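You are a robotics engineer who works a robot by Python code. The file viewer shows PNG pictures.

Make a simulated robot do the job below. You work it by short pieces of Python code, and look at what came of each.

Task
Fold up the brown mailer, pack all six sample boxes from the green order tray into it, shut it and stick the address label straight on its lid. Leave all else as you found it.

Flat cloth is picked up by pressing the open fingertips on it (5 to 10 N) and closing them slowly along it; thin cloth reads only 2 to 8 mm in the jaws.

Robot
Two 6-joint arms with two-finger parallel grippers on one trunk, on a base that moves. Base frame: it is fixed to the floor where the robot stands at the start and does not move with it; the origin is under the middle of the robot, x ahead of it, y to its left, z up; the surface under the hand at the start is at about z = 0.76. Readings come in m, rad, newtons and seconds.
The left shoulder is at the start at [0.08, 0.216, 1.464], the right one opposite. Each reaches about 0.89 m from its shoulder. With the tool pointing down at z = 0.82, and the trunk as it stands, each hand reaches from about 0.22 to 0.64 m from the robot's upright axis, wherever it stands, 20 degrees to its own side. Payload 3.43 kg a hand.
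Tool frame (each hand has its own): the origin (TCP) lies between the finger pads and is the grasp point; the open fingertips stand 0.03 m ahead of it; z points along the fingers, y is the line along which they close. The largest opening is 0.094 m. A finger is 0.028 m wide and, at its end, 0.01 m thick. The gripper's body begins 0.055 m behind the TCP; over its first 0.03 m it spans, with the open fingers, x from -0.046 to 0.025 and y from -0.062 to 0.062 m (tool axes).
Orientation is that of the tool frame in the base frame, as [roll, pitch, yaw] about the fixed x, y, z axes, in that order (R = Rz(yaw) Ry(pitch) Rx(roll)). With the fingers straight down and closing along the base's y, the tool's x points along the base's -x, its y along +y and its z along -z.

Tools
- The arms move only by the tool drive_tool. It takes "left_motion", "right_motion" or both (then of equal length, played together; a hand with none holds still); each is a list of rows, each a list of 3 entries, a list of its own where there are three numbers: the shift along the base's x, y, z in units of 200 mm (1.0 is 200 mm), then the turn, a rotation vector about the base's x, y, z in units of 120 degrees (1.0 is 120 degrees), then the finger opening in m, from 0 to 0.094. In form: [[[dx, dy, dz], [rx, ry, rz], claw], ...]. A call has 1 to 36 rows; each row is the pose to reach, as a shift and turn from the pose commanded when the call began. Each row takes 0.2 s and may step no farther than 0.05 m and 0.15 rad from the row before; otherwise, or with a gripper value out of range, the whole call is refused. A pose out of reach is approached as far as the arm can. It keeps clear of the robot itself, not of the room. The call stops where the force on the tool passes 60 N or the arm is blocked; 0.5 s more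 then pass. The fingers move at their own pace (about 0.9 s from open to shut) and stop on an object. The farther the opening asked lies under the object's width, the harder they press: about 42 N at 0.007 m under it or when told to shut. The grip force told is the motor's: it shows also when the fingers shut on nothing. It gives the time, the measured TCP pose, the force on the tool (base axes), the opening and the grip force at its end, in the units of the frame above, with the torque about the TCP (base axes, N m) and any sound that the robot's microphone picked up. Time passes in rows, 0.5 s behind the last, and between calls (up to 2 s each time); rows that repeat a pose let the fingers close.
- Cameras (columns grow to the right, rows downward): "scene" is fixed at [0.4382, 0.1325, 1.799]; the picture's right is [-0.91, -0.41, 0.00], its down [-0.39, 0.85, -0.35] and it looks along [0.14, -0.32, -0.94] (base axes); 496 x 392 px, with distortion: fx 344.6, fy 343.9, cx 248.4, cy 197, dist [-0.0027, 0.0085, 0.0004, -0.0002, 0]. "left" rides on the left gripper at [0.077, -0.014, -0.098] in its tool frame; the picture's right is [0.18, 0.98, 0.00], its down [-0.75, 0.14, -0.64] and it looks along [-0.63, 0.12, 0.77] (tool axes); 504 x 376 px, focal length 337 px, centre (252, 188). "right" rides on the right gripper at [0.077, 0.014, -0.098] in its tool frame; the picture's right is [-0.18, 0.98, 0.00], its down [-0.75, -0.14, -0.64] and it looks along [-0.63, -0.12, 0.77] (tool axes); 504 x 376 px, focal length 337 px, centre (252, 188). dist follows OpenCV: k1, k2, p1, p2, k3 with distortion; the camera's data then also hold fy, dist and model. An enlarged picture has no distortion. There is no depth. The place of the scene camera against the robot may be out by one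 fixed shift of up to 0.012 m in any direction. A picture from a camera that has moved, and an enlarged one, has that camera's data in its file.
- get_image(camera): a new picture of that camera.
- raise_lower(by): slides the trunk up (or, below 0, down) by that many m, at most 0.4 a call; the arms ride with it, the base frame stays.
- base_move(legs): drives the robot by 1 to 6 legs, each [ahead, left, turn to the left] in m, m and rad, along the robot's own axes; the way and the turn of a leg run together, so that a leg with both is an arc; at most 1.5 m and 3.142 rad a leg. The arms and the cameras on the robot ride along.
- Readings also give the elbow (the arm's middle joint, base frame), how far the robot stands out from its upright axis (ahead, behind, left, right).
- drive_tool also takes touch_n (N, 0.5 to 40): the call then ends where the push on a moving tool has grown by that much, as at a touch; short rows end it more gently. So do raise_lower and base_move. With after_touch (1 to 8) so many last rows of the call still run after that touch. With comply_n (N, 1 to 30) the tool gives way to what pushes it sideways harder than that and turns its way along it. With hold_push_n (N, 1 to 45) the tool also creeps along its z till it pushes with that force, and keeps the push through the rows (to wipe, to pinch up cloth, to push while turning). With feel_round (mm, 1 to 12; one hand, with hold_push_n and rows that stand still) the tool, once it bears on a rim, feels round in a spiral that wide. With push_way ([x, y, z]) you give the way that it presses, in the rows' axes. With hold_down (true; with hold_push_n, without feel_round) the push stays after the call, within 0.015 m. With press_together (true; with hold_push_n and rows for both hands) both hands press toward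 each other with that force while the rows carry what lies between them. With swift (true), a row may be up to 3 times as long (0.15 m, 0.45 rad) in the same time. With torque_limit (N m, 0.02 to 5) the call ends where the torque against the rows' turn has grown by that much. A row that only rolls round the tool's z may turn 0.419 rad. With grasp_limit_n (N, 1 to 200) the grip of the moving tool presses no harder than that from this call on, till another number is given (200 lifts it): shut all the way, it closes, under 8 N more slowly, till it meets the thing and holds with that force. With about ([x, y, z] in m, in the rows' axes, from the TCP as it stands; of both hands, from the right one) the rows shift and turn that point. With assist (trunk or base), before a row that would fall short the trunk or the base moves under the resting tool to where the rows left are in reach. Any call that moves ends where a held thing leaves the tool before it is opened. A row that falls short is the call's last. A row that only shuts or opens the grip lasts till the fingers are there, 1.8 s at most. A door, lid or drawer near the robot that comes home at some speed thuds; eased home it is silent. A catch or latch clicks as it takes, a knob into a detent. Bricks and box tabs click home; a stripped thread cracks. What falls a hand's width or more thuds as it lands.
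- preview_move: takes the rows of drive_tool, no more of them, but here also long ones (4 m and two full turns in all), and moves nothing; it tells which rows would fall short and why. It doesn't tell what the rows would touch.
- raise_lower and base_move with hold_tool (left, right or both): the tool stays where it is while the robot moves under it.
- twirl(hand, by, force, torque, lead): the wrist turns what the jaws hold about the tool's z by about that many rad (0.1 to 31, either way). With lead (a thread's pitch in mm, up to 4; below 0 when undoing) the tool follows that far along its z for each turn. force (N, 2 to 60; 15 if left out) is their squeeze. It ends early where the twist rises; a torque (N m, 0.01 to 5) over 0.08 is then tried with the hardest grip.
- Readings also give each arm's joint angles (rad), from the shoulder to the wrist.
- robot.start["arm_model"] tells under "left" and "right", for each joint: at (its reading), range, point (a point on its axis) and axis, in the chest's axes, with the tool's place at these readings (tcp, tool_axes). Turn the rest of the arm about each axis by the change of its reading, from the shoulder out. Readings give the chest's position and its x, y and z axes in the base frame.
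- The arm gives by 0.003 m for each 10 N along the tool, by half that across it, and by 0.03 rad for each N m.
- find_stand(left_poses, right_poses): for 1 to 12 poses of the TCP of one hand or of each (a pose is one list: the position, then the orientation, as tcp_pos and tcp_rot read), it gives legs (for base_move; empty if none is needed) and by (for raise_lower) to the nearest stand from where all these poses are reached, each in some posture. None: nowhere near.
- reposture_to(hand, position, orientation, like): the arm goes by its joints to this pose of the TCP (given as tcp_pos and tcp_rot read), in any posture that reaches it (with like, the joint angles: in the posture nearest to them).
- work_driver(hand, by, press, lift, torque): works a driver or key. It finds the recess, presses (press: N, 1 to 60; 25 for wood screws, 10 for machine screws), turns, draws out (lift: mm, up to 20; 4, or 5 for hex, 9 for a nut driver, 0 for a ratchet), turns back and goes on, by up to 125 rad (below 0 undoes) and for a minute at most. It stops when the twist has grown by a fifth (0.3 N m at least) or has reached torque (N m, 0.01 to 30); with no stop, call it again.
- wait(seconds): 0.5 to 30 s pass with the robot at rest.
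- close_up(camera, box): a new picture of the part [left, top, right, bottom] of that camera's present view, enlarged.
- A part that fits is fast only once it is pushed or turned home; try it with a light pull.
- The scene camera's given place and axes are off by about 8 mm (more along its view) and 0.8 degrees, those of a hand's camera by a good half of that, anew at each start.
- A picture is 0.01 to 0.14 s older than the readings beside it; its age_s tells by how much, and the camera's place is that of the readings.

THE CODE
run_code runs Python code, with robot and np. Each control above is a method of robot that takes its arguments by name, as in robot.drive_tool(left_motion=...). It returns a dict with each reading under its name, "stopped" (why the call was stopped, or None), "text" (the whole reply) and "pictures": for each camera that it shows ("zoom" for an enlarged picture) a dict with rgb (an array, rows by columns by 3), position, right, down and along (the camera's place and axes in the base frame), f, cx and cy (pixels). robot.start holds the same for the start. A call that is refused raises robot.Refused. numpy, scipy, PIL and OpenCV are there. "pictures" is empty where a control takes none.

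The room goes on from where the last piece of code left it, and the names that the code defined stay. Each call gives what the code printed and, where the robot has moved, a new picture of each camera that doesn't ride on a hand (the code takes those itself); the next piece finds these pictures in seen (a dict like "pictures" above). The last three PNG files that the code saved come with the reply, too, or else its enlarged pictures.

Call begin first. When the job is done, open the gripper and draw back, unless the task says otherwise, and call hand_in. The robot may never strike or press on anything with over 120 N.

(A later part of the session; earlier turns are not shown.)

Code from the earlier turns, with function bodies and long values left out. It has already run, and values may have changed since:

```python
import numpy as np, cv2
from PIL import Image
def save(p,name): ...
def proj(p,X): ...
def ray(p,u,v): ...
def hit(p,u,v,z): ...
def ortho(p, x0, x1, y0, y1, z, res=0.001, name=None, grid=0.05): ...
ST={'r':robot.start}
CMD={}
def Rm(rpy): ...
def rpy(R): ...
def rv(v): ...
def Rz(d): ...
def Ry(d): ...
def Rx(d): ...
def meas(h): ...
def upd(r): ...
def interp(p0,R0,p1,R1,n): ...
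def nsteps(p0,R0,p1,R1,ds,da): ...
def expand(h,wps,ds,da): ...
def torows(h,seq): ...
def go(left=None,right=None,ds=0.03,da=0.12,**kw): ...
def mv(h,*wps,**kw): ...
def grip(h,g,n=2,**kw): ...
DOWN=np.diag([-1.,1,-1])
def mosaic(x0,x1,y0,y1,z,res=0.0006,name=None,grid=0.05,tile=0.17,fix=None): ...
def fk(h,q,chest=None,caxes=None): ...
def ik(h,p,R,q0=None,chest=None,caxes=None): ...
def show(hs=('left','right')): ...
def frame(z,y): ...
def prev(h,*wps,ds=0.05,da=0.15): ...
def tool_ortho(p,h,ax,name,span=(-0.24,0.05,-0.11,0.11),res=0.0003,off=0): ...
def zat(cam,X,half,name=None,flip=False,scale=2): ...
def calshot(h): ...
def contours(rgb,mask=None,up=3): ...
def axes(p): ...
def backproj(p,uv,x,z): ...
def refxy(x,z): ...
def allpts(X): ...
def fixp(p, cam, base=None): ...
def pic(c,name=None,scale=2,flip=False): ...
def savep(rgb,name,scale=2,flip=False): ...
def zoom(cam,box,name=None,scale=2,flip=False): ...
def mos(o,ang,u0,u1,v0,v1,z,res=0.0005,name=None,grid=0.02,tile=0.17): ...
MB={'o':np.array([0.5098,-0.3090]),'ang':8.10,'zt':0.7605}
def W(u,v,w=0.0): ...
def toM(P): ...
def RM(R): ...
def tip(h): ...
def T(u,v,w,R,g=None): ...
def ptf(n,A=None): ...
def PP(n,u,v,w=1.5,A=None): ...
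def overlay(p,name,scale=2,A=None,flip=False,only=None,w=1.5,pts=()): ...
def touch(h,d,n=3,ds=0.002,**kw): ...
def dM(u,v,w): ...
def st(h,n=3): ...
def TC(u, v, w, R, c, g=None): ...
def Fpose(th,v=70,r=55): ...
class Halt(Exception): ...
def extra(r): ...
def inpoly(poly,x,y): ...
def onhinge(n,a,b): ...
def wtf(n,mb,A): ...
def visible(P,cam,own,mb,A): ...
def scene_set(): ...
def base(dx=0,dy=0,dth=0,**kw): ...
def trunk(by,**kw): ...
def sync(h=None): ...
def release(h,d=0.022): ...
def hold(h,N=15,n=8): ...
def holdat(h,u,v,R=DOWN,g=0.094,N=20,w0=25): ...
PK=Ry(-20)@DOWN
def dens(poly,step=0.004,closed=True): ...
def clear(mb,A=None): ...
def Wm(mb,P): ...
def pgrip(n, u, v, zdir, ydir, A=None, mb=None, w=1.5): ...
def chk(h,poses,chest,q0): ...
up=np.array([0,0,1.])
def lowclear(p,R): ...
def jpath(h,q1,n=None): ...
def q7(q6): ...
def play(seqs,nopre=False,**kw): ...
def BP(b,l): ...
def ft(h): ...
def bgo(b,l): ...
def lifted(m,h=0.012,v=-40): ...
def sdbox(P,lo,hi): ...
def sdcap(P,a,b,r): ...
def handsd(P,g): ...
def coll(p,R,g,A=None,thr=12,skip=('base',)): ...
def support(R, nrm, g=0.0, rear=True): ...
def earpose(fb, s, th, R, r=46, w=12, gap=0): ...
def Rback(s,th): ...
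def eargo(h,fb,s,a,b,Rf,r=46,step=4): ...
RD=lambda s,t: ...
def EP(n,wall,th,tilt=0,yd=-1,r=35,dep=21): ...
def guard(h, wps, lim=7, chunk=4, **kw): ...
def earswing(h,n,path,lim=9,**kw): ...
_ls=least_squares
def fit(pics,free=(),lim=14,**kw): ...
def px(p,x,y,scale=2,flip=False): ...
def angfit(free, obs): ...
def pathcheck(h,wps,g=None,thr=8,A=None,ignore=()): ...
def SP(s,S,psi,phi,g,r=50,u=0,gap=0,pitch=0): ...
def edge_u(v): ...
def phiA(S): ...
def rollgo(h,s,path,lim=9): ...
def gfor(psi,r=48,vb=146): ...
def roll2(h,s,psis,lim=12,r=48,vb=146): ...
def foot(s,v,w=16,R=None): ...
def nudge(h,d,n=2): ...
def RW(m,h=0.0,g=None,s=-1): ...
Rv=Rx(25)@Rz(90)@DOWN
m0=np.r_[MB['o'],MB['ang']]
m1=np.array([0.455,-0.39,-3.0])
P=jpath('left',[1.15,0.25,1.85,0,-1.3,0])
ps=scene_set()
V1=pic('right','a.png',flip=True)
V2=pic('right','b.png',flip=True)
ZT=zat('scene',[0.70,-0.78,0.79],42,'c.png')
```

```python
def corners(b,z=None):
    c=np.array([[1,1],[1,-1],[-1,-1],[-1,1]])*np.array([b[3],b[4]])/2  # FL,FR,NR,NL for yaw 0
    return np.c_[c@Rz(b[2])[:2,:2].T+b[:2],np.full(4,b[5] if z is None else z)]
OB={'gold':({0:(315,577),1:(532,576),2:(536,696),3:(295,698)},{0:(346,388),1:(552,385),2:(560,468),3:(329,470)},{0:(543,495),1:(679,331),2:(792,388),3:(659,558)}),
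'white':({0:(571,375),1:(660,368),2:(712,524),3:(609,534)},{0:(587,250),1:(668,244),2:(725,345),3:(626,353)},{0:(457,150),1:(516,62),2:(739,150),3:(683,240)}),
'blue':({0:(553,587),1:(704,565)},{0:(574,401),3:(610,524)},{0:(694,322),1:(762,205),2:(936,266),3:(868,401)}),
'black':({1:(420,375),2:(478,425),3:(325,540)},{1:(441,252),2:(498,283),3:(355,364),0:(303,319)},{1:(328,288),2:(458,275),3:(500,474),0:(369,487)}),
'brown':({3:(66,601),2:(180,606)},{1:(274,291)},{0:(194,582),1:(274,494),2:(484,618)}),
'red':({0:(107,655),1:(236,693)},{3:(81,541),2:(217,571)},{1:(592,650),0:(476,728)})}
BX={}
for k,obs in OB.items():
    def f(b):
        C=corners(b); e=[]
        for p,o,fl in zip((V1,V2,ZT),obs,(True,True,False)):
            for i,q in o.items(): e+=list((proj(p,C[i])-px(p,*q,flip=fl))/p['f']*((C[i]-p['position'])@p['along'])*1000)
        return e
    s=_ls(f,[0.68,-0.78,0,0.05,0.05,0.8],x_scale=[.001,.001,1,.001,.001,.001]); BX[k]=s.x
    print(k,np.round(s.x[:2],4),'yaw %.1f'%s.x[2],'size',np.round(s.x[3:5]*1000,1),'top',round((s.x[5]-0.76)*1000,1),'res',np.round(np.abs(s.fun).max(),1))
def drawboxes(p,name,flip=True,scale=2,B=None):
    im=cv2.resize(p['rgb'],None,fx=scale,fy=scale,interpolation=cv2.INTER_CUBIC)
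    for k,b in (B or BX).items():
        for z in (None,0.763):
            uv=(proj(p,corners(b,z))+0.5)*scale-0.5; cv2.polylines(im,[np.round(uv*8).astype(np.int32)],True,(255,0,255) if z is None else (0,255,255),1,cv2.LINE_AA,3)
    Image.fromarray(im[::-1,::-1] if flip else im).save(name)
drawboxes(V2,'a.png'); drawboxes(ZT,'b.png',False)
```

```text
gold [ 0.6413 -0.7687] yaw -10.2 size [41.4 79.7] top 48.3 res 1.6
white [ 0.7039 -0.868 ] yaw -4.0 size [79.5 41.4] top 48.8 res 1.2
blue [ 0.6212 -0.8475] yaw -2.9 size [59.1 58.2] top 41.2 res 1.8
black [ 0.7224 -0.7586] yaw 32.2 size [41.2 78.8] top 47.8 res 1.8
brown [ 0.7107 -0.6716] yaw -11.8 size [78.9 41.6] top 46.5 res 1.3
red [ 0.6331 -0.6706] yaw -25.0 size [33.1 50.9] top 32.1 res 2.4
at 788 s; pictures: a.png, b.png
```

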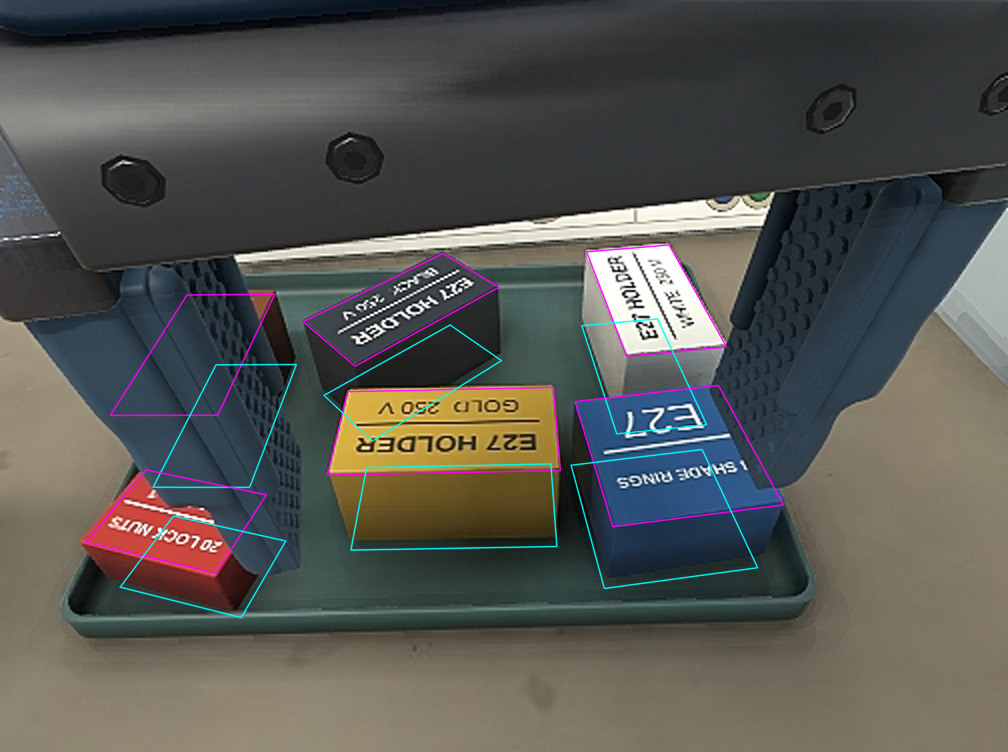

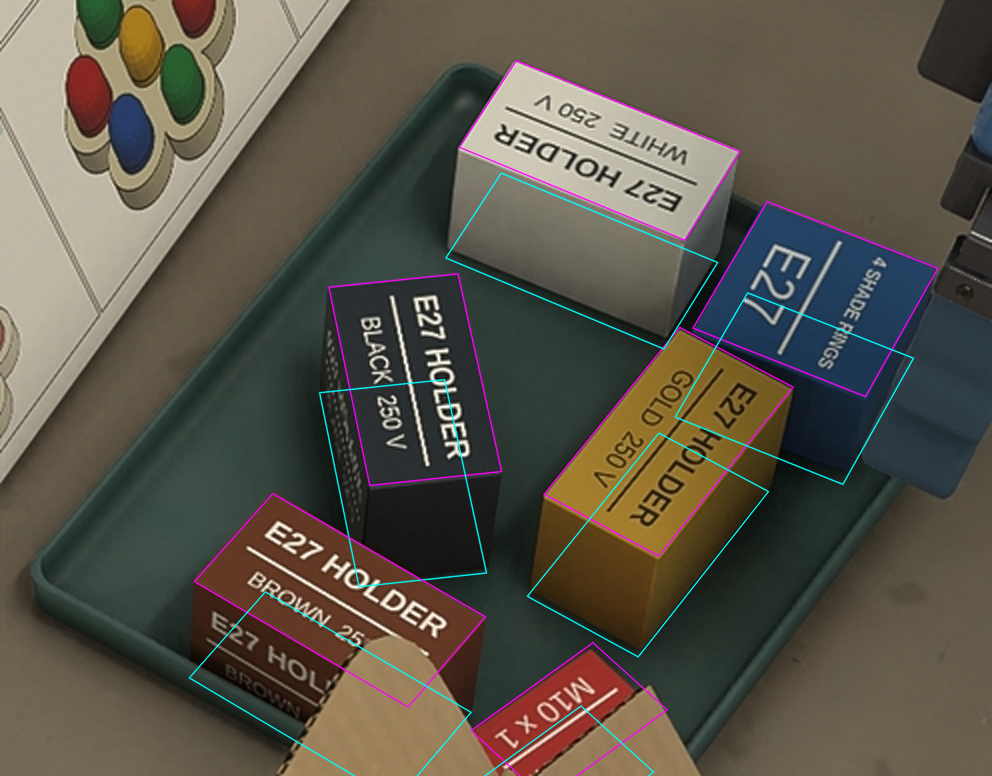

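```python
def margin(h,poses,cz):
    ch=np.array(ST['r']['chest position']); ch[2]=cz; q=ST['r'][h+'_joint angles']; m=9
    for P in poses:
        q,e=ik(h,P[0],P[1],q,ch,np.eye(3))
        m=min(m,-e*50 if e>0.001 else min((q[3]-0.62)/2.5,2.0-abs(q[5]),2.5-q[3]))
    return m
def fit_trunk(h,poses,hold=None,good=0.05):
    poses=[CMD[h]]+list(poses); z0=ST['r']['chest position'][2]
    if margin(h,poses,z0)>good: return
    zs=np.arange(1.20,1.50,0.015); ms=np.array([margin(h,poses,z) for z in zs]); 
    if ms.max()<0.015: raise Halt('no trunk height %.3f'%ms.max())
    ok=np.where(ms>=min(ms.max(),good+0.03)-1e-9)[0]; z=zs[ok[np.argmin(np.abs(zs[ok]-z0))]]
    trunk(float(z-z0),hold_tool=hold or h)
PLAN={'gold':(80,21,(33,72)),'black':(122,21,(-23,72)),'brown':(-12,21,(33,-11.5)),'white':(-4,21,(-23,-11.5)),'red':(65,10,(-35.5,-83)),'blue':(87,18,(24.5,-84.5))}
def pickpose(k,h=0.0):
    b=BX[k]; yaw0,dep,_=PLAN[k]
    cands=[b[2]+90*i for i in range(-3,4)]; yaw=min(cands,key=lambda a:abs(a-yaw0))
    top={'blue':0.8012,'red':0.792}.get(k,0.808)
    return (np.array([b[0],b[1],top-dep/1000+0.03+h]),Rz(yaw)@DOWN)
WID={'blue':0.059,'red':0.033}
def hover(k):
    P=pickpose(k); g=WID.get(k,0.042)+(0.014 if k!='red' else 0.010); Hh=pickpose(k,0.045)
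    via=(np.array([0.56,-0.74,0.90]),Rz(45)@DOWN)
    if meas('right')[0][1]>-0.62:
        p,R=CMD['right']; out=T(toM(p)[0],-230,110,Rz(90)@DOWN)
        fit_trunk('right',[out,via]); mv('right',out,via)
    fit_trunk('right',[(Hh[0]+0.03*up,Hh[1])]); mv('right',(Hh[0]+0.03*up,Hh[1],g))
    fit_trunk('right',[Hh,P]); mv('right',Hh,ds=0.015)
    return P
base(0.03,0)
P=hover('gold'); drawboxes(pic('right'),'a.png'); show(['right'])
```

```text
base [0.0497, -0.5309, 0.001] None []
R p [ 0.6406 -0.7687  0.8619] z [-0. -0. -1.] y [-0.98  0.18  0.  ] F [0.6, -0.5, 0.7] T [0.03, -0.02, -0.02] w 0.056 g 0.0 q [ 0.05  0.47  1.24 -0.   -1.71 -1.44] err [-0.4  0.  -0.1]
at 794 s; pictures: scene, a.png
```

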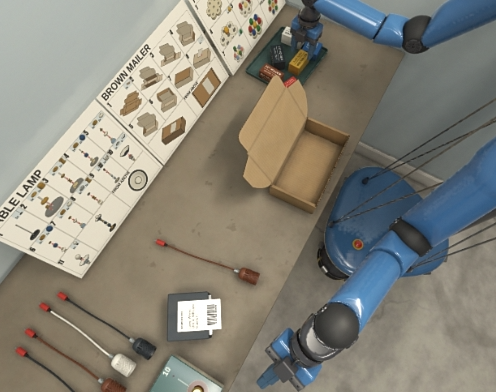

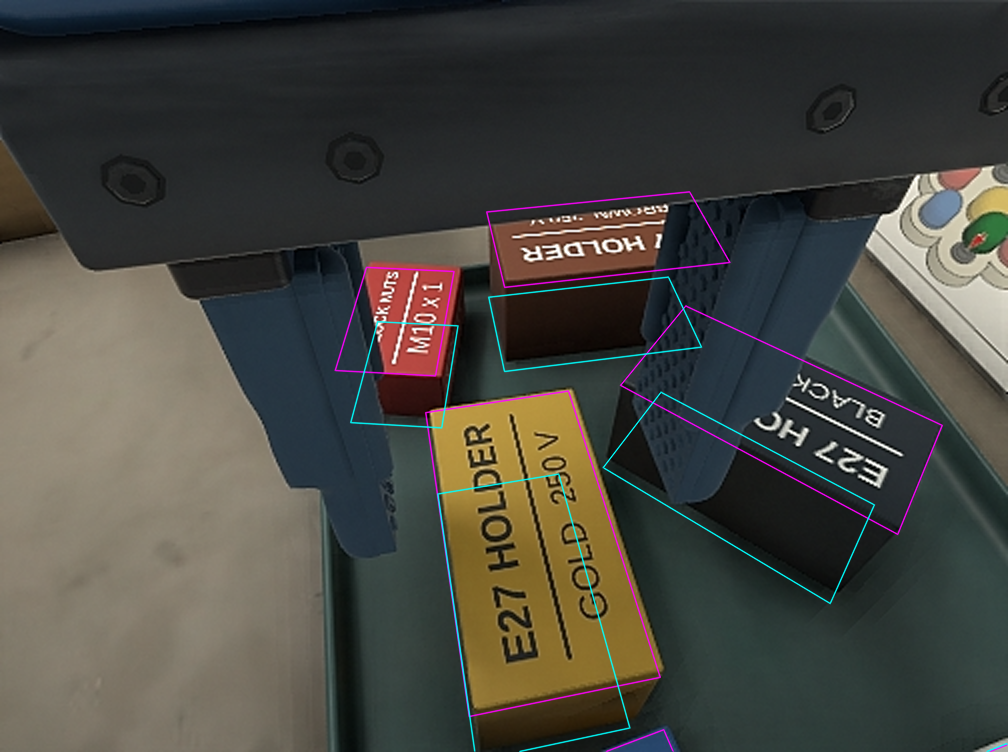

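```python
R90=Rz(90)@DOWN
def pick(k):
    P=pickpose(k); mv('right',P,ds=0.008,touch_n=8)
    if ST['r']['stopped']: raise Halt('touched on the way down')
    grip('right',0.0,5,grasp_limit_n=20); w=ST['r']['right_gripper_width']; print(k,'width',w,end=''); ft('right')
    if abs(w-WID.get(k,0.042))>0.006: raise Halt('width')
    mv('right',(P[0]+0.012*up,P[1]),ds=0.006)
    Hh=(P[0]+0.075*up,P[1]); fit_trunk('right',[Hh]); mv('right',Hh,ds=0.02); return w
def carry(k):
    u,v=PLAN[k][2]; wt=(pickpose(k)[0][2]-0.03-0.7665)*1000+3   # tip height when the box stands on the mailer's floor
    hi=wt+88
    via=[(np.array([0.55,-0.72,0.76+hi/1000+0.03]),RM(R90)),T(min(u,10),-220,hi,R90),T(min(u,10),-120,hi,R90)]
    fit_trunk('right',via); mv('right',*via,ds=0.025)
    fit_trunk('right',[T(u,v,hi,R90)]); mv('right',T(u,v,hi,R90),ds=0.025)
    fit_trunk('right',[T(u,v,wt,R90)])
    print(coll(*T(u,v,wt,R90)[:2],WID.get(k,0.042)+0.004,thr=6),'w',ST['r']['right_gripper_width'])
    return u,v,wt
def put(k,u,v,wt):
    mv('right',T(u,v,wt+55,R90),ds=0.015)
    mv('right',T(u,v,wt+5,R90),ds=0.005,touch_n=4)
    if ST['r']['stopped']: raise Halt('touched early at %s'%toM(tip('right')))
    mv('right',T(u,v,wt-4,R90),ds=0.001,touch_n=3); print('down at',np.round(toM(tip('right')),1),'expected',round(wt,1),bool(ST['r']['stopped']))
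    w=ST['r']['right_gripper_width']; grip('right',w+0.007,3)
    p,R=CMD['right']; mv('right',(p+0.035*up,R),ds=0.008); ft('right')
    Hh=T(u,v,112,R90); fit_trunk('right',[Hh]); mv('right',Hh,ds=0.02)
    c=W(u,v); BX[k]=np.array([c[0],c[1],MB['ang'],WID.get(k,0.042),{'blue':0.059,'red':0.051}.get(k,0.08),0.763+{'blue':0.035,'red':0.026}.get(k,0.042)])
pick('gold'); t=carry('gold')
p=pic('right'); overlay(p,'a.png',flip=True)
```

```text
gold width 0.0406   F(M) [-0.7 -1.   0. ] T(M) [0.01 0.   0.02] w 0.0406 err [-0.5 -0.3  0.1]
trunk [0.0441, -0.5271, 1.3938] None []
trunk [0.0456, -0.5268, 1.3529] None []
{'B:fing': 3, 'lid:fing': 3} w 0.0406
at 809 s; pictures: scene, a.png
```

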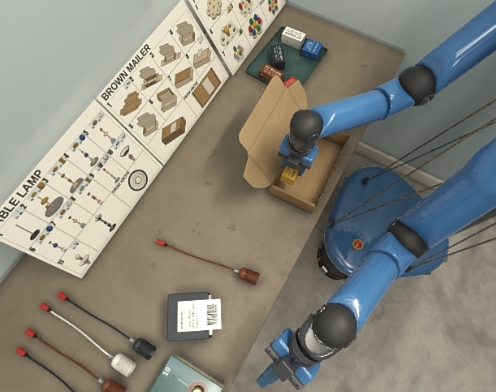

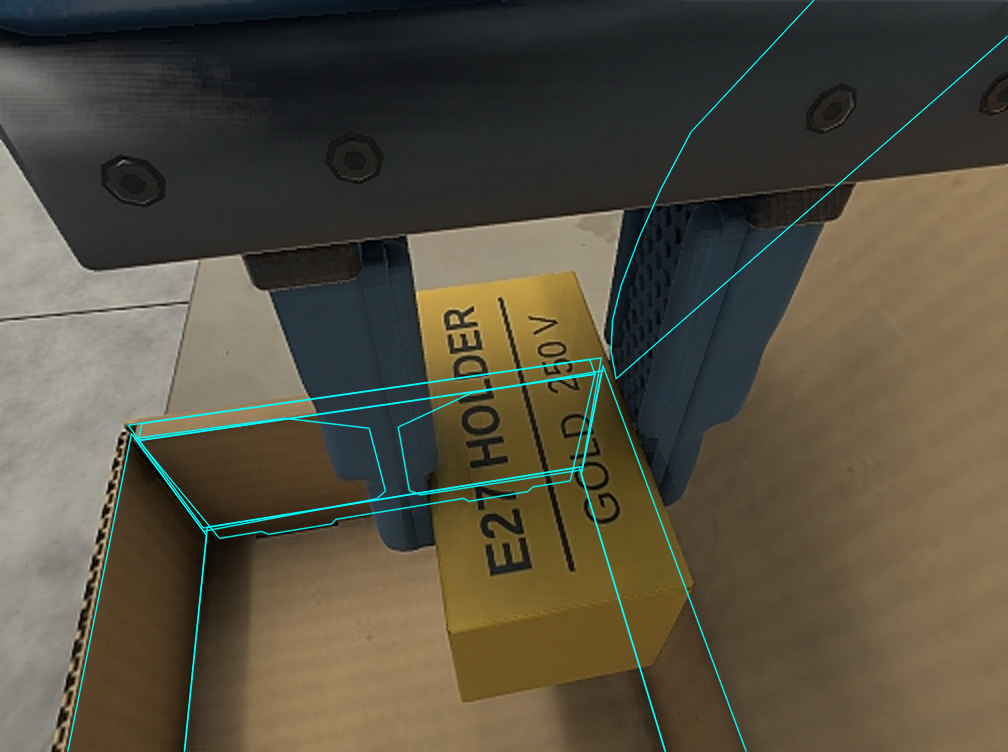

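```python
MB['o']=np.array([0.4563,-0.3897])
put('gold',*t)
p=pic('right'); drawboxes(p,'a.png',B={'gold':BX['gold']})
P=hover('black'); drawboxes(pic('right'),'b.png')
```

```text
R p [ 0.494  -0.3193  0.8163] z [-0.  0. -1.] y [-1.    0.05  0.  ] F [0.8, 0.3, 0.4] T [-0.05, 0.05, -0.02] w 0.0406 g 19.3 q [-0.85  0.65  0.84  0.   -1.48 -0.67] err [0. 0. 0.]
STOPPED: stopped in row 6 (right hand): the force on the tool changed by as much as was asked; the commanded pose now lies on the row's line, as far along as the tool got
down at [34.  72.3 26.3] expected 23.5 True
   F(M) [-0.1  0.6  0. ] T(M) [ 0.   -0.02  0.  ] w 0.0474 err [-1.1 -0.5 -0.5]
trunk [0.0435, -0.528, 1.3908] None []
trunk [0.0433, -0.5266, 1.3699] None []
trunk [0.045, -0.5268, 1.2742] None []
at 830 s; pictures: scene, a.png, b.png
```

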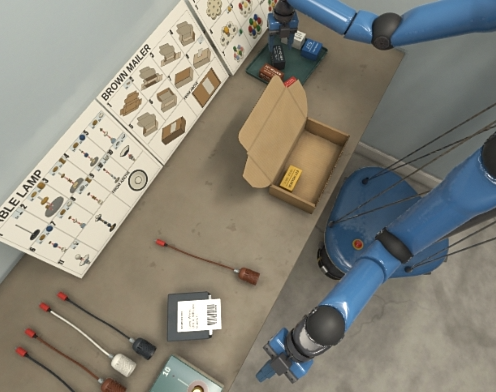

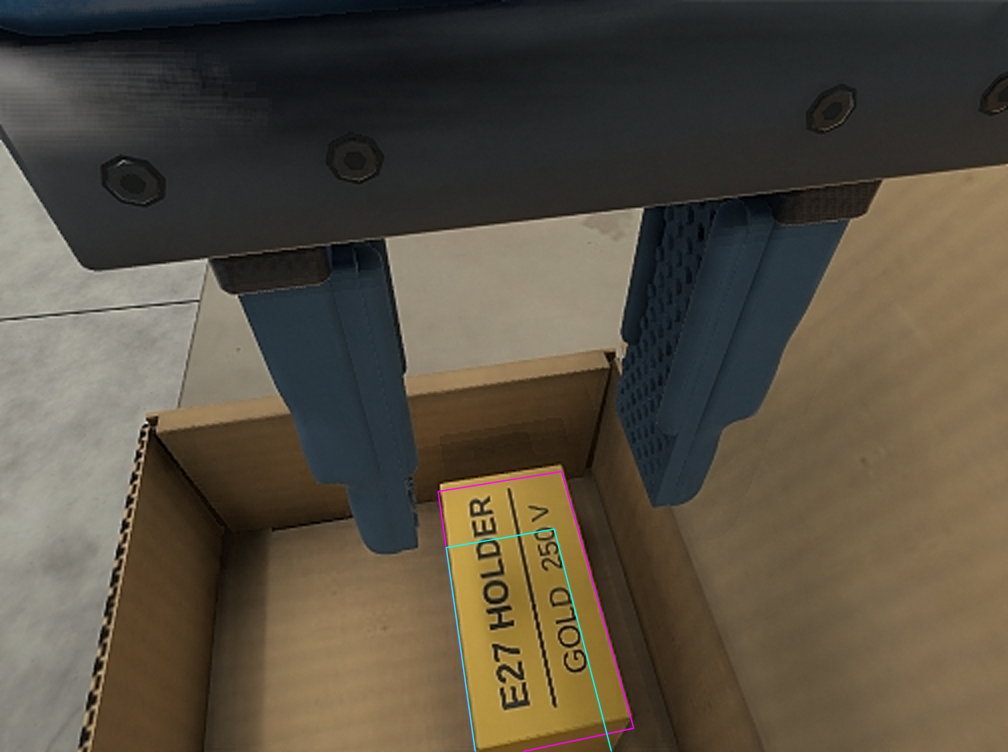

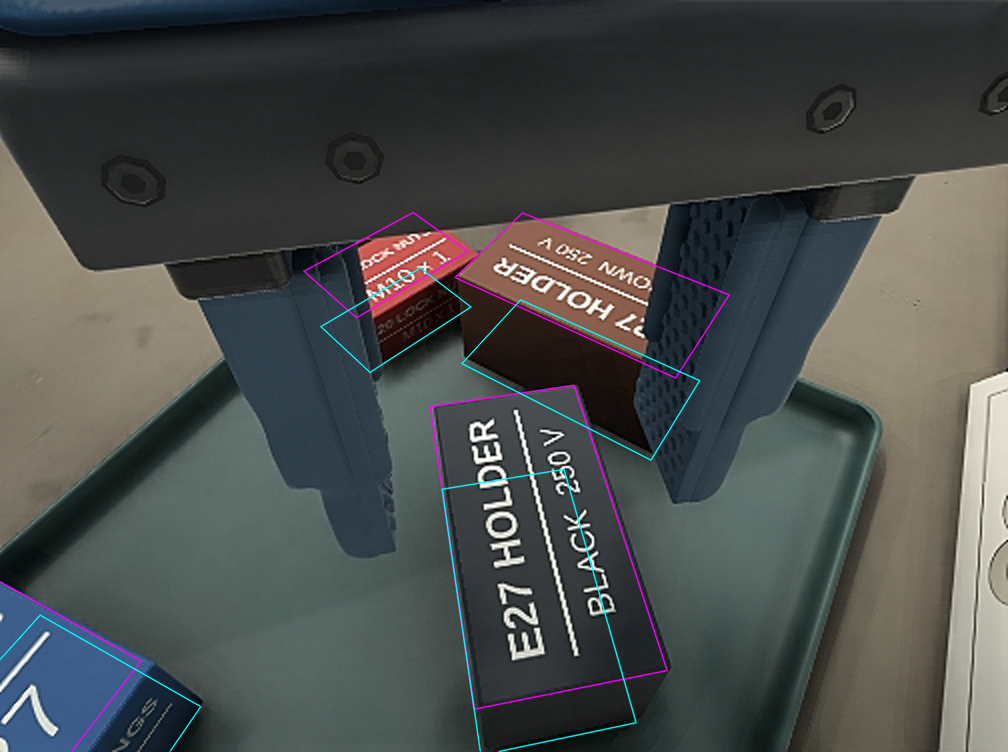

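```python
PLAN['black']=(122,21,(-24,72)); PLAN['white']=(-4,21,(-24,-11.5))
def pack(k):
    pick(k); u,v,wt=carry(k); put(k,u,v,wt+2)
pack('black')
drawboxes(pic('right'),'a.png',B={k:BX[k] for k in ('gold','black')})
P=hover('brown'); drawboxes(pic('right'),'b.png',B={k:BX[k] for k in ('brown','red')})
```

```text
black width 0.0402   F(M) [ 0.3  0.4 -0.2] T(M) [-0.04  0.03 -0.01] w 0.0402 err [-1.2 -0.7 -0.4]
trunk [0.0446, -0.5264, 1.3766] None []
trunk [0.0441, -0.5274, 1.3953] None []
{} w 0.0402
R p [ 0.4352 -0.3169  0.8153] z [ 0.  0. -1.] y [-1.    0.05 -0.  ] F [-0.1, -0.3, 0.5] T [-0.06, -0.02, -0.05] w 0.0402 g 19.3 q [-0.94  0.54  0.88  0.   -1.42 -0.58] err [0. 0. 0.]
STOPPED: stopped in row 8 (right hand): the force on the tool changed by as much as was asked; the commanded pose now lies on the row's line, as far along as the tool got
down at [-24.8  71.7  25.3] expected 25.5 True
   F(M) [-0.1  0.5 -0.9] T(M) [ 0.02 -0.03  0.01] w 0.0472 err [ 0.2 -0.1  0.4]
trunk [0.0439, -0.5268, 1.3803] None []
trunk [0.045, -0.5263, 1.2923] None []
at 865 s; pictures: scene, a.png, b.png
```

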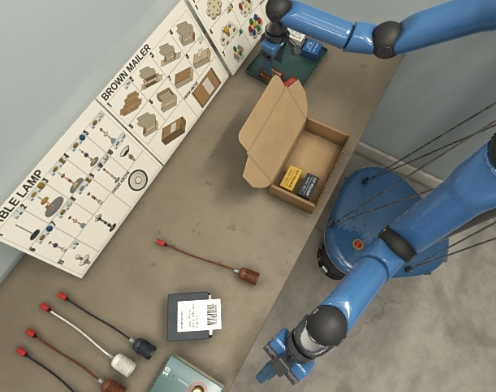

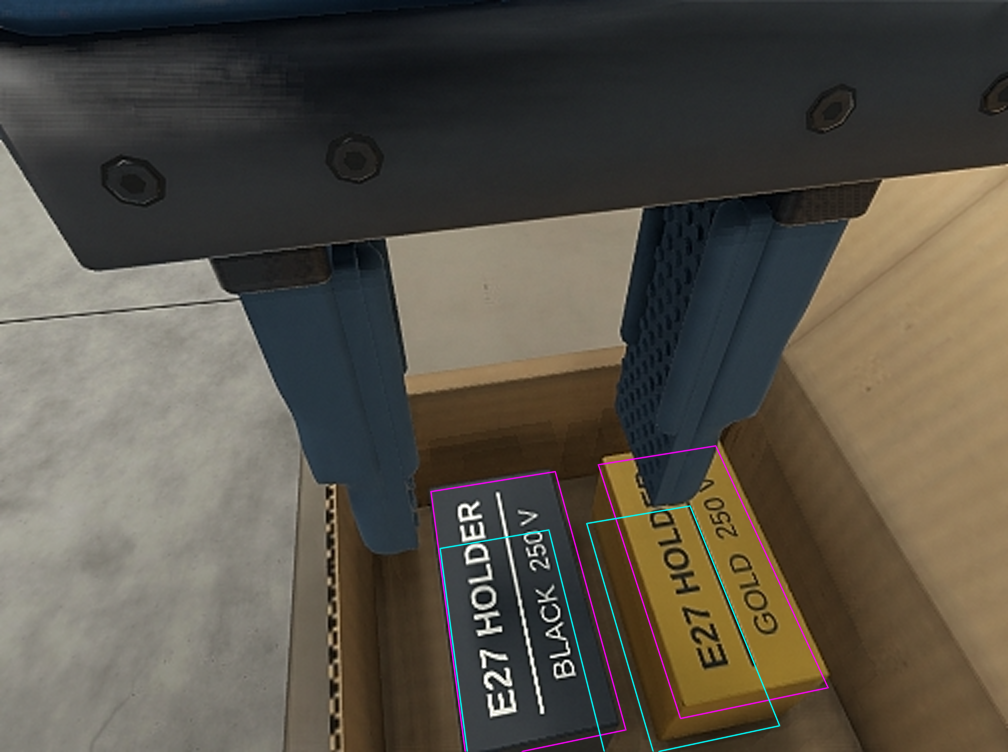

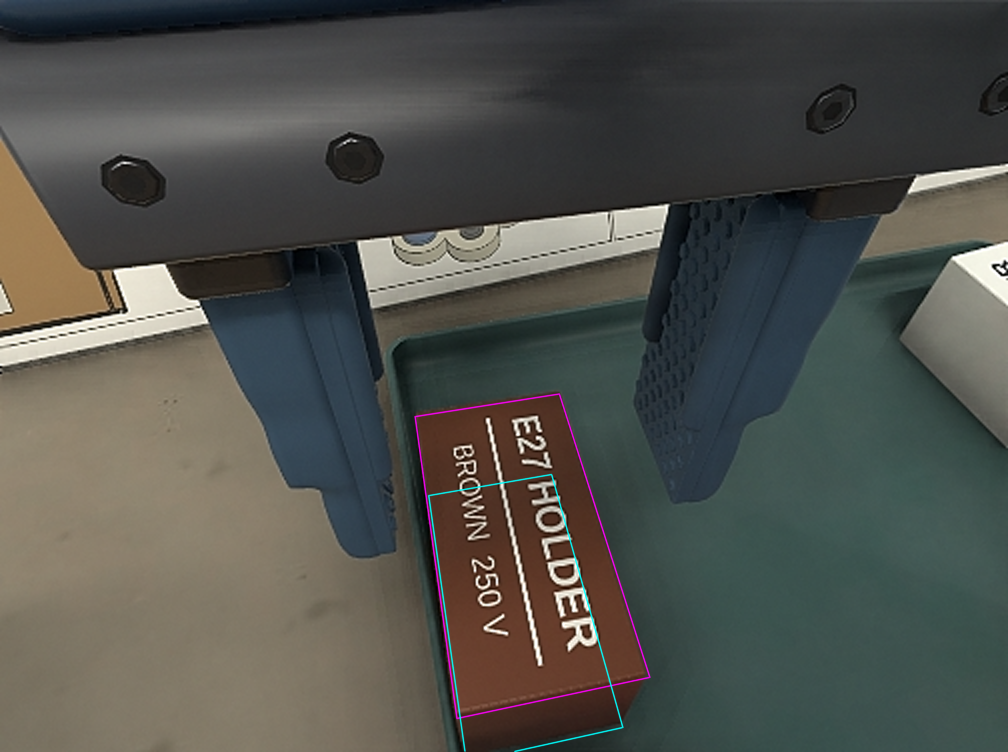

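```python
pack('brown')
drawboxes(pic('right'),'a.png',B={k:BX[k] for k in ('gold','black','brown')})
P=hover('white'); drawboxes(pic('right'),'b.png',B={k:BX[k] for k in ('white','blue')})
```

```text
brown width 0.0407   F(M) [0.2 0.5 0.3] T(M) [-0.02 -0.   -0.02] w 0.0407 err [0.3 0.3 0. ]
trunk [0.0442, -0.527, 1.3918] None []
{'B:fing': 3, 'lid:fing': 3} w 0.0407
R p [ 0.4894 -0.4031  0.8158] z [-0.  0. -1.] y [-1.    0.05  0.  ] F [0.5, 0.3, 0.5] T [0.04, 0.0, 0.0] w 0.0407 g 19.2 q [-0.75  0.43  1.08  0.   -1.51 -0.77] err [0. 0. 0.]
STOPPED: stopped in row 7 (right hand): the force on the tool changed by as much as was asked; the commanded pose now lies on the row's line, as far along as the tool got
down at [ 33.7 -11.7  25.8] expected 25.5 True
   F(M) [0.6 0.1 0.2] T(M) [ 0.02 -0.03  0.  ] w 0.0476 err [-0.7  0.5 -0.2]
trunk [0.0439, -0.5269, 1.3808] None []
trunk [0.0446, -0.528, 1.289] None []
at 900 s; pictures: scene, a.png, b.png
```

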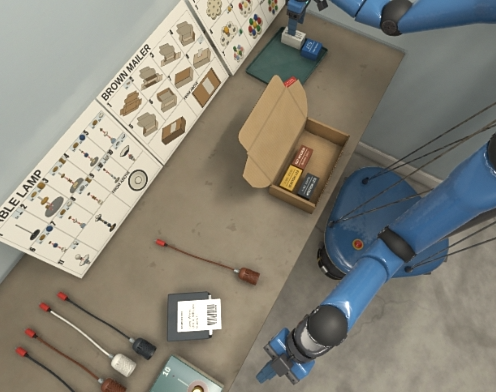

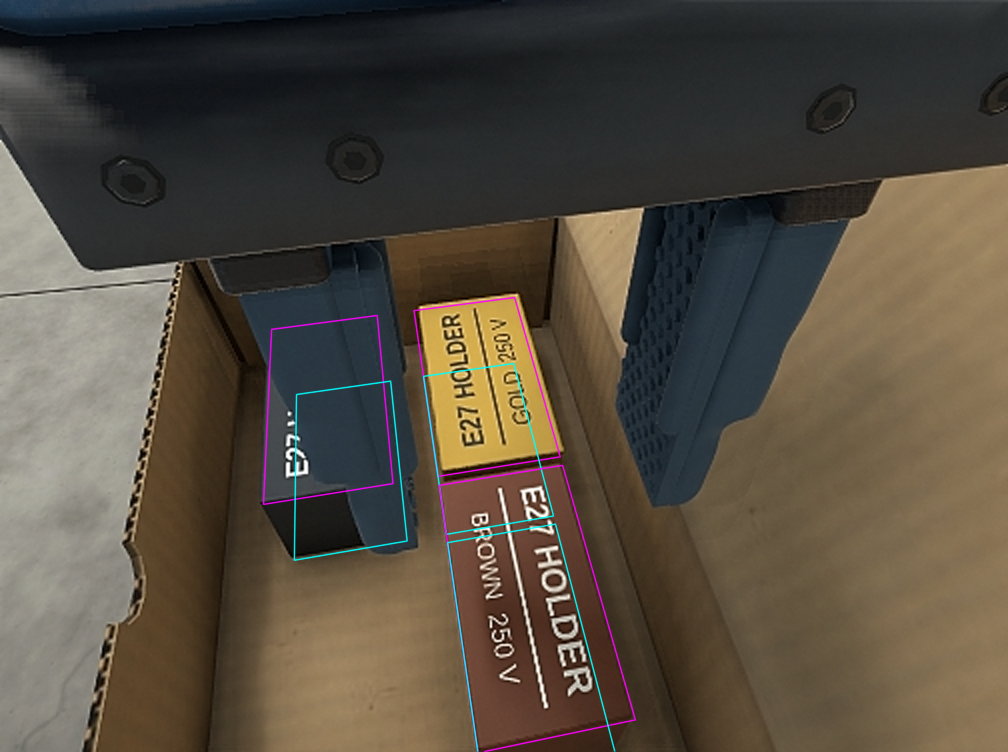

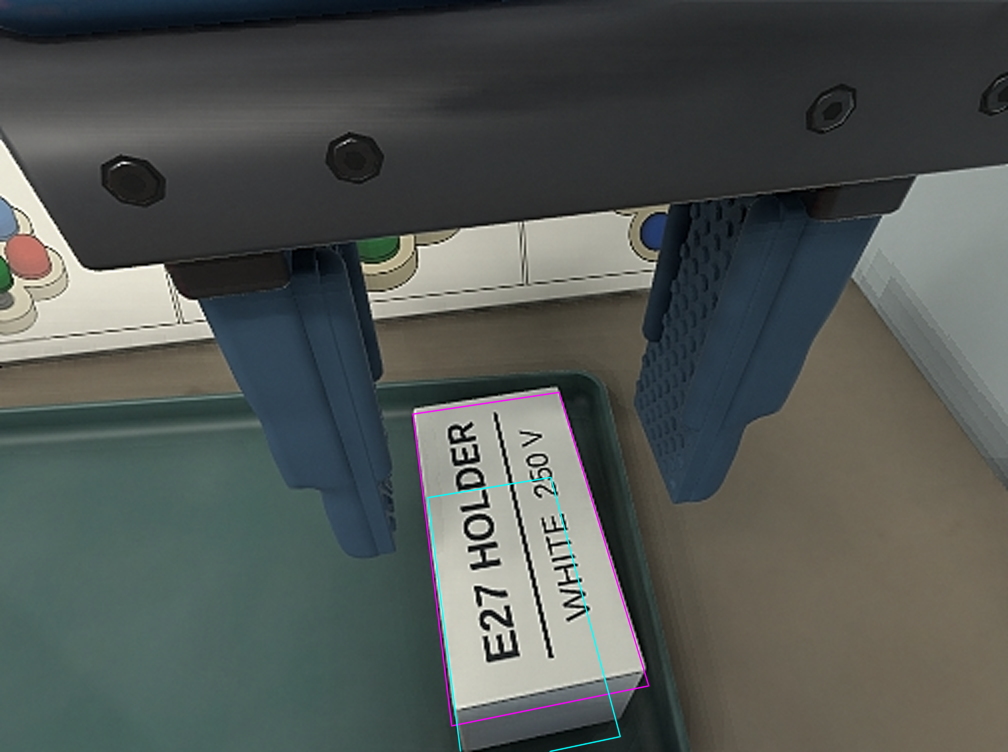

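```python
BX['white'][0]+=0.0025
mv('right',pickpose('white',0.04))
pack('white')
drawboxes(pic('right'),'a.png',B={k:BX[k] for k in ('gold','black','brown','white')})
BX['red'][0]+=0.001; BX['red'][1]+=0.001
P=hover('red'); p=pic('right'); drawboxes(p,'b.png',B={k:BX[k] for k in ('red',)}); VR=p
```

```text
white width 0.0404   F(M) [-0.2  0.8  0.2] T(M) [-0.03  0.06  0.  ] w 0.0404 err [-0.7 -1.1 -0.9]
trunk [0.0445, -0.5265, 1.3781] None []
trunk [0.0456, -0.5278, 1.395] None []
{} w 0.0404
R p [ 0.4323 -0.3995  0.8151] z [-0.  0. -1.] y [-1.    0.05  0.  ] F [-0.3, -0.1, 1.9] T [0.02, 0.01, 0.0] w 0.0404 g 18.7 q [-0.84  0.3   1.26  0.   -1.56 -0.68] err [0. 0. 0.]
STOPPED: stopped in row 7 (right hand): the force on the tool changed by as much as was asked; the commanded pose now lies on the row's line, as far along as the tool got
down at [-23.5 -11.   25.1] expected 25.5 True
   F(M) [-0.9  0.4  0.4] T(M) [ 0.   -0.02 -0.01] w 0.0475 err [-1.5 -1.2  0.3]
at 932 s; pictures: scene, a.png, b.png
```

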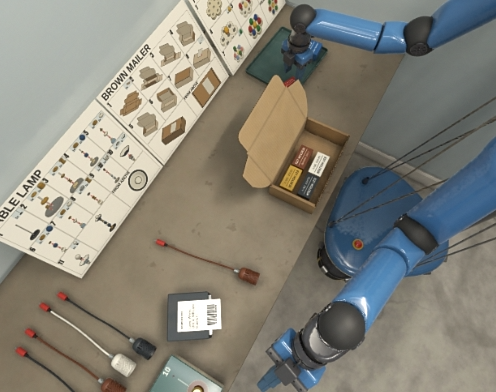

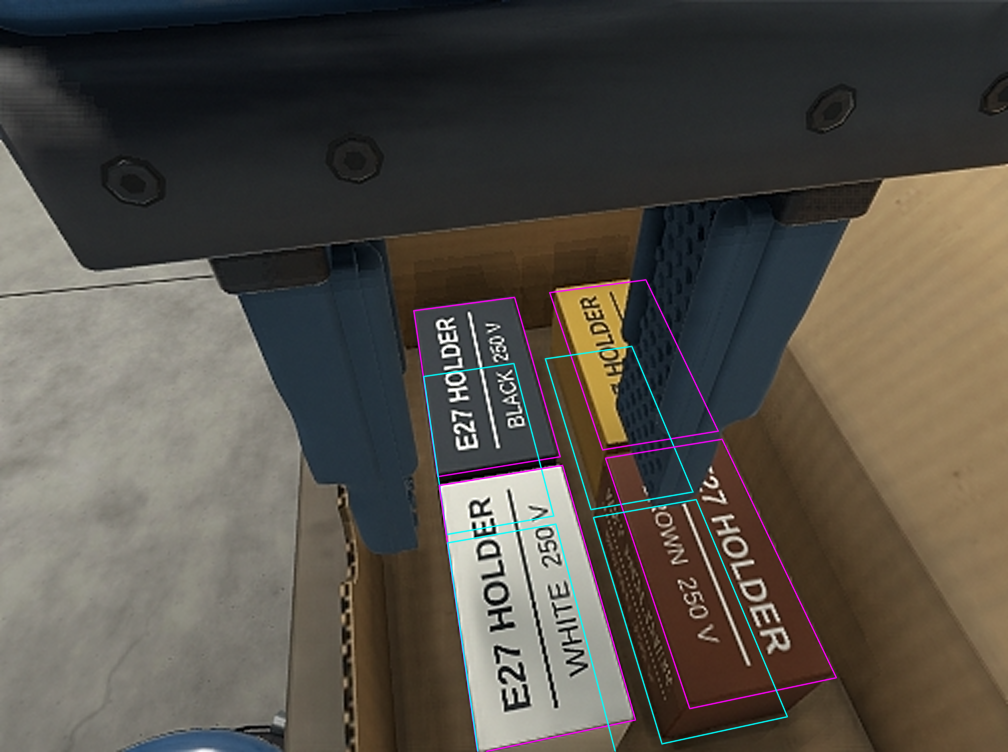

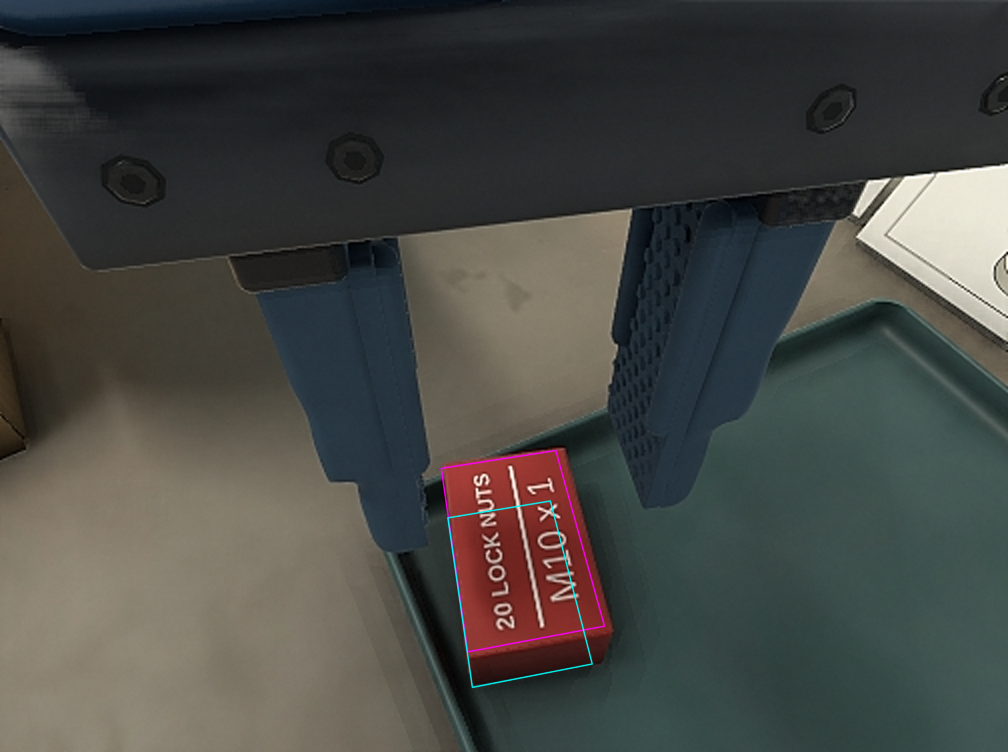

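```python
WID['red']=0.035; BX['red'][0]+=0.001; PLAN['red']=(65,11,(-36.5,-83)); PLAN['blue']=(87,18,(25,-85))
mv('right',(*pickpose('red',0.03),0.046))
pack('red')
drawboxes(pic('right'),'a.png',B={k:BX[k] for k in ('red','brown','white')})
P=hover('blue'); p=pic('right'); drawboxes(p,'b.png',B={k:BX[k] for k in ('blue',)})
```

```text
red width 0.0353   F(M) [-0.1 -0.7 -0.1] T(M) [-0.01  0.02  0.  ] w 0.0353 err [0.7 0.2 0.1]
{'F:fing': 2} w 0.0353
R p [ 0.4154 -0.4714  0.8104] z [ 0. -0. -1.] y [-1.    0.05 -0.  ] F [0.0, -0.8, 0.4] T [0.02, -0.04, 0.05] w 0.0353 g 20.2 q [-0.75  0.12  1.49 -0.   -1.61 -0.77] err [0. 0. 0.]
STOPPED: stopped in row 7 (right hand): the force on the tool changed by as much as was asked; the commanded pose now lies on the row's line, as far along as the tool got
down at [-36.5 -83.7  20.4] expected 19.5 True
   F(M) [-0.1  0.2 -0.1] T(M) [-0.03 -0.01  0.01] w 0.042 err [ 0.4  1.1 -1. ]
at 959 s; pictures: scene, a.png, b.png
```

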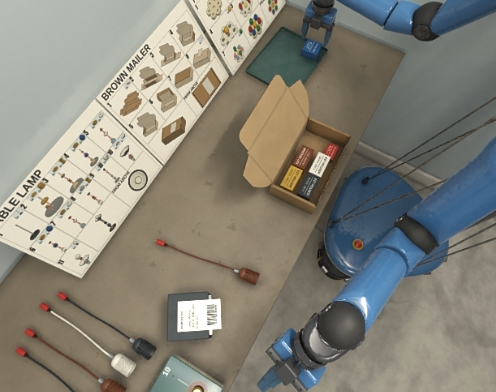

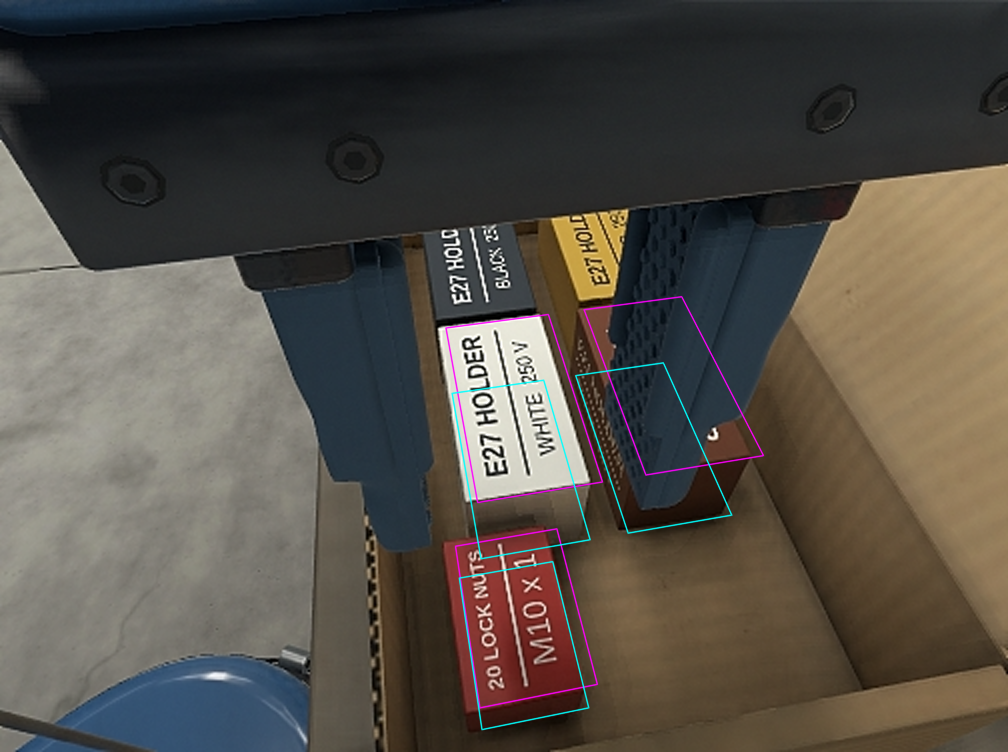

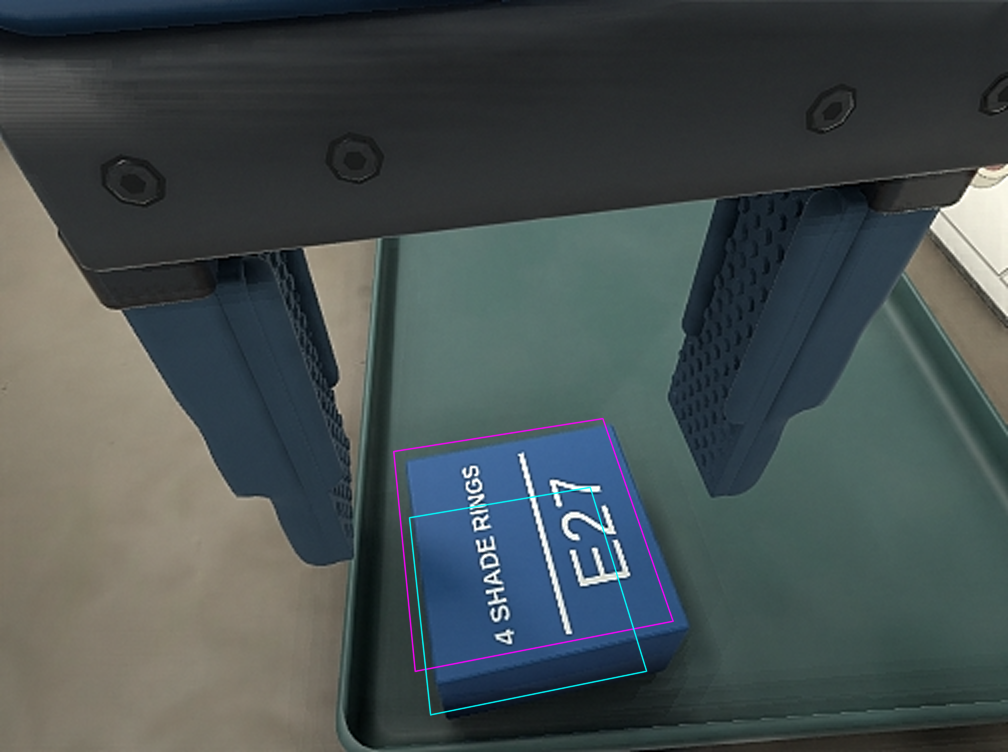

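```python
o={3:(407,461),0:(612,424),1:(689,628),2:(437,683)}
def f(b):
    C=corners(np.r_[b,0.8005]); return np.concatenate([proj(p,C[i])-px(p,*q,flip=True) for i,q in o.items()])
s=_ls(f,BX['blue'][:5],x_scale=[.001,.001,1,.001,.001]); print(s.x,np.abs(s.fun).max()); BX['blue'][:5]=s.x
PLAN['blue']=(87,18,(24,-85.5))
mv('right',pickpose('blue',0.035))
pack('blue')
drawboxes(pic('right'),'a.png',B={k:BX[k] for k in ('red','brown','white','blue')})
mv('right',T(10,-220,115,R90),([0.45,-0.72,0.92],Rz(30)@Ry(-15)@DOWN))
zat('scene',W(0,0,30),60,'b.png'); zat('scene',[0.70,-0.78,0.79],50,'c.png')
```

```text
[ 0.62435971 -0.85033055 -1.73504007  0.05800895  0.05802982] 0.2550862050637477
blue width 0.0582   F(M) [-0.8 -0.6  0.2] T(M) [0.01 0.02 0.01] w 0.0582 err [-0.4 -0.4  0.1]
{'B:fing': 3, 'lid:fing': 4} w 0.0582
R p [ 0.4765 -0.4775  0.8111] z [-0.  0. -1.] y [-1.    0.06  0.  ] F [0.1, -0.9, 1.2] T [0.0, -0.03, 0.0] w 0.0582 g 17.6 q [-0.65  0.24  1.33  0.   -1.58 -0.87] err [0. 0. 0.]
STOPPED: stopped in row 7 (right hand): the force on the tool changed by as much as was asked; the commanded pose now lies on the row's line, as far along as the tool got
down at [ 24.7 -86.6  21.1] expected 21.7 True
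   F(M) [-0.9 -1.4 -0.9] T(M) [ 0.01 -0.02  0.  ] w 0.0653 err [-0.3  0.2  1.5]
at 983 s; pictures: scene, a.png, b.png, c.png
```

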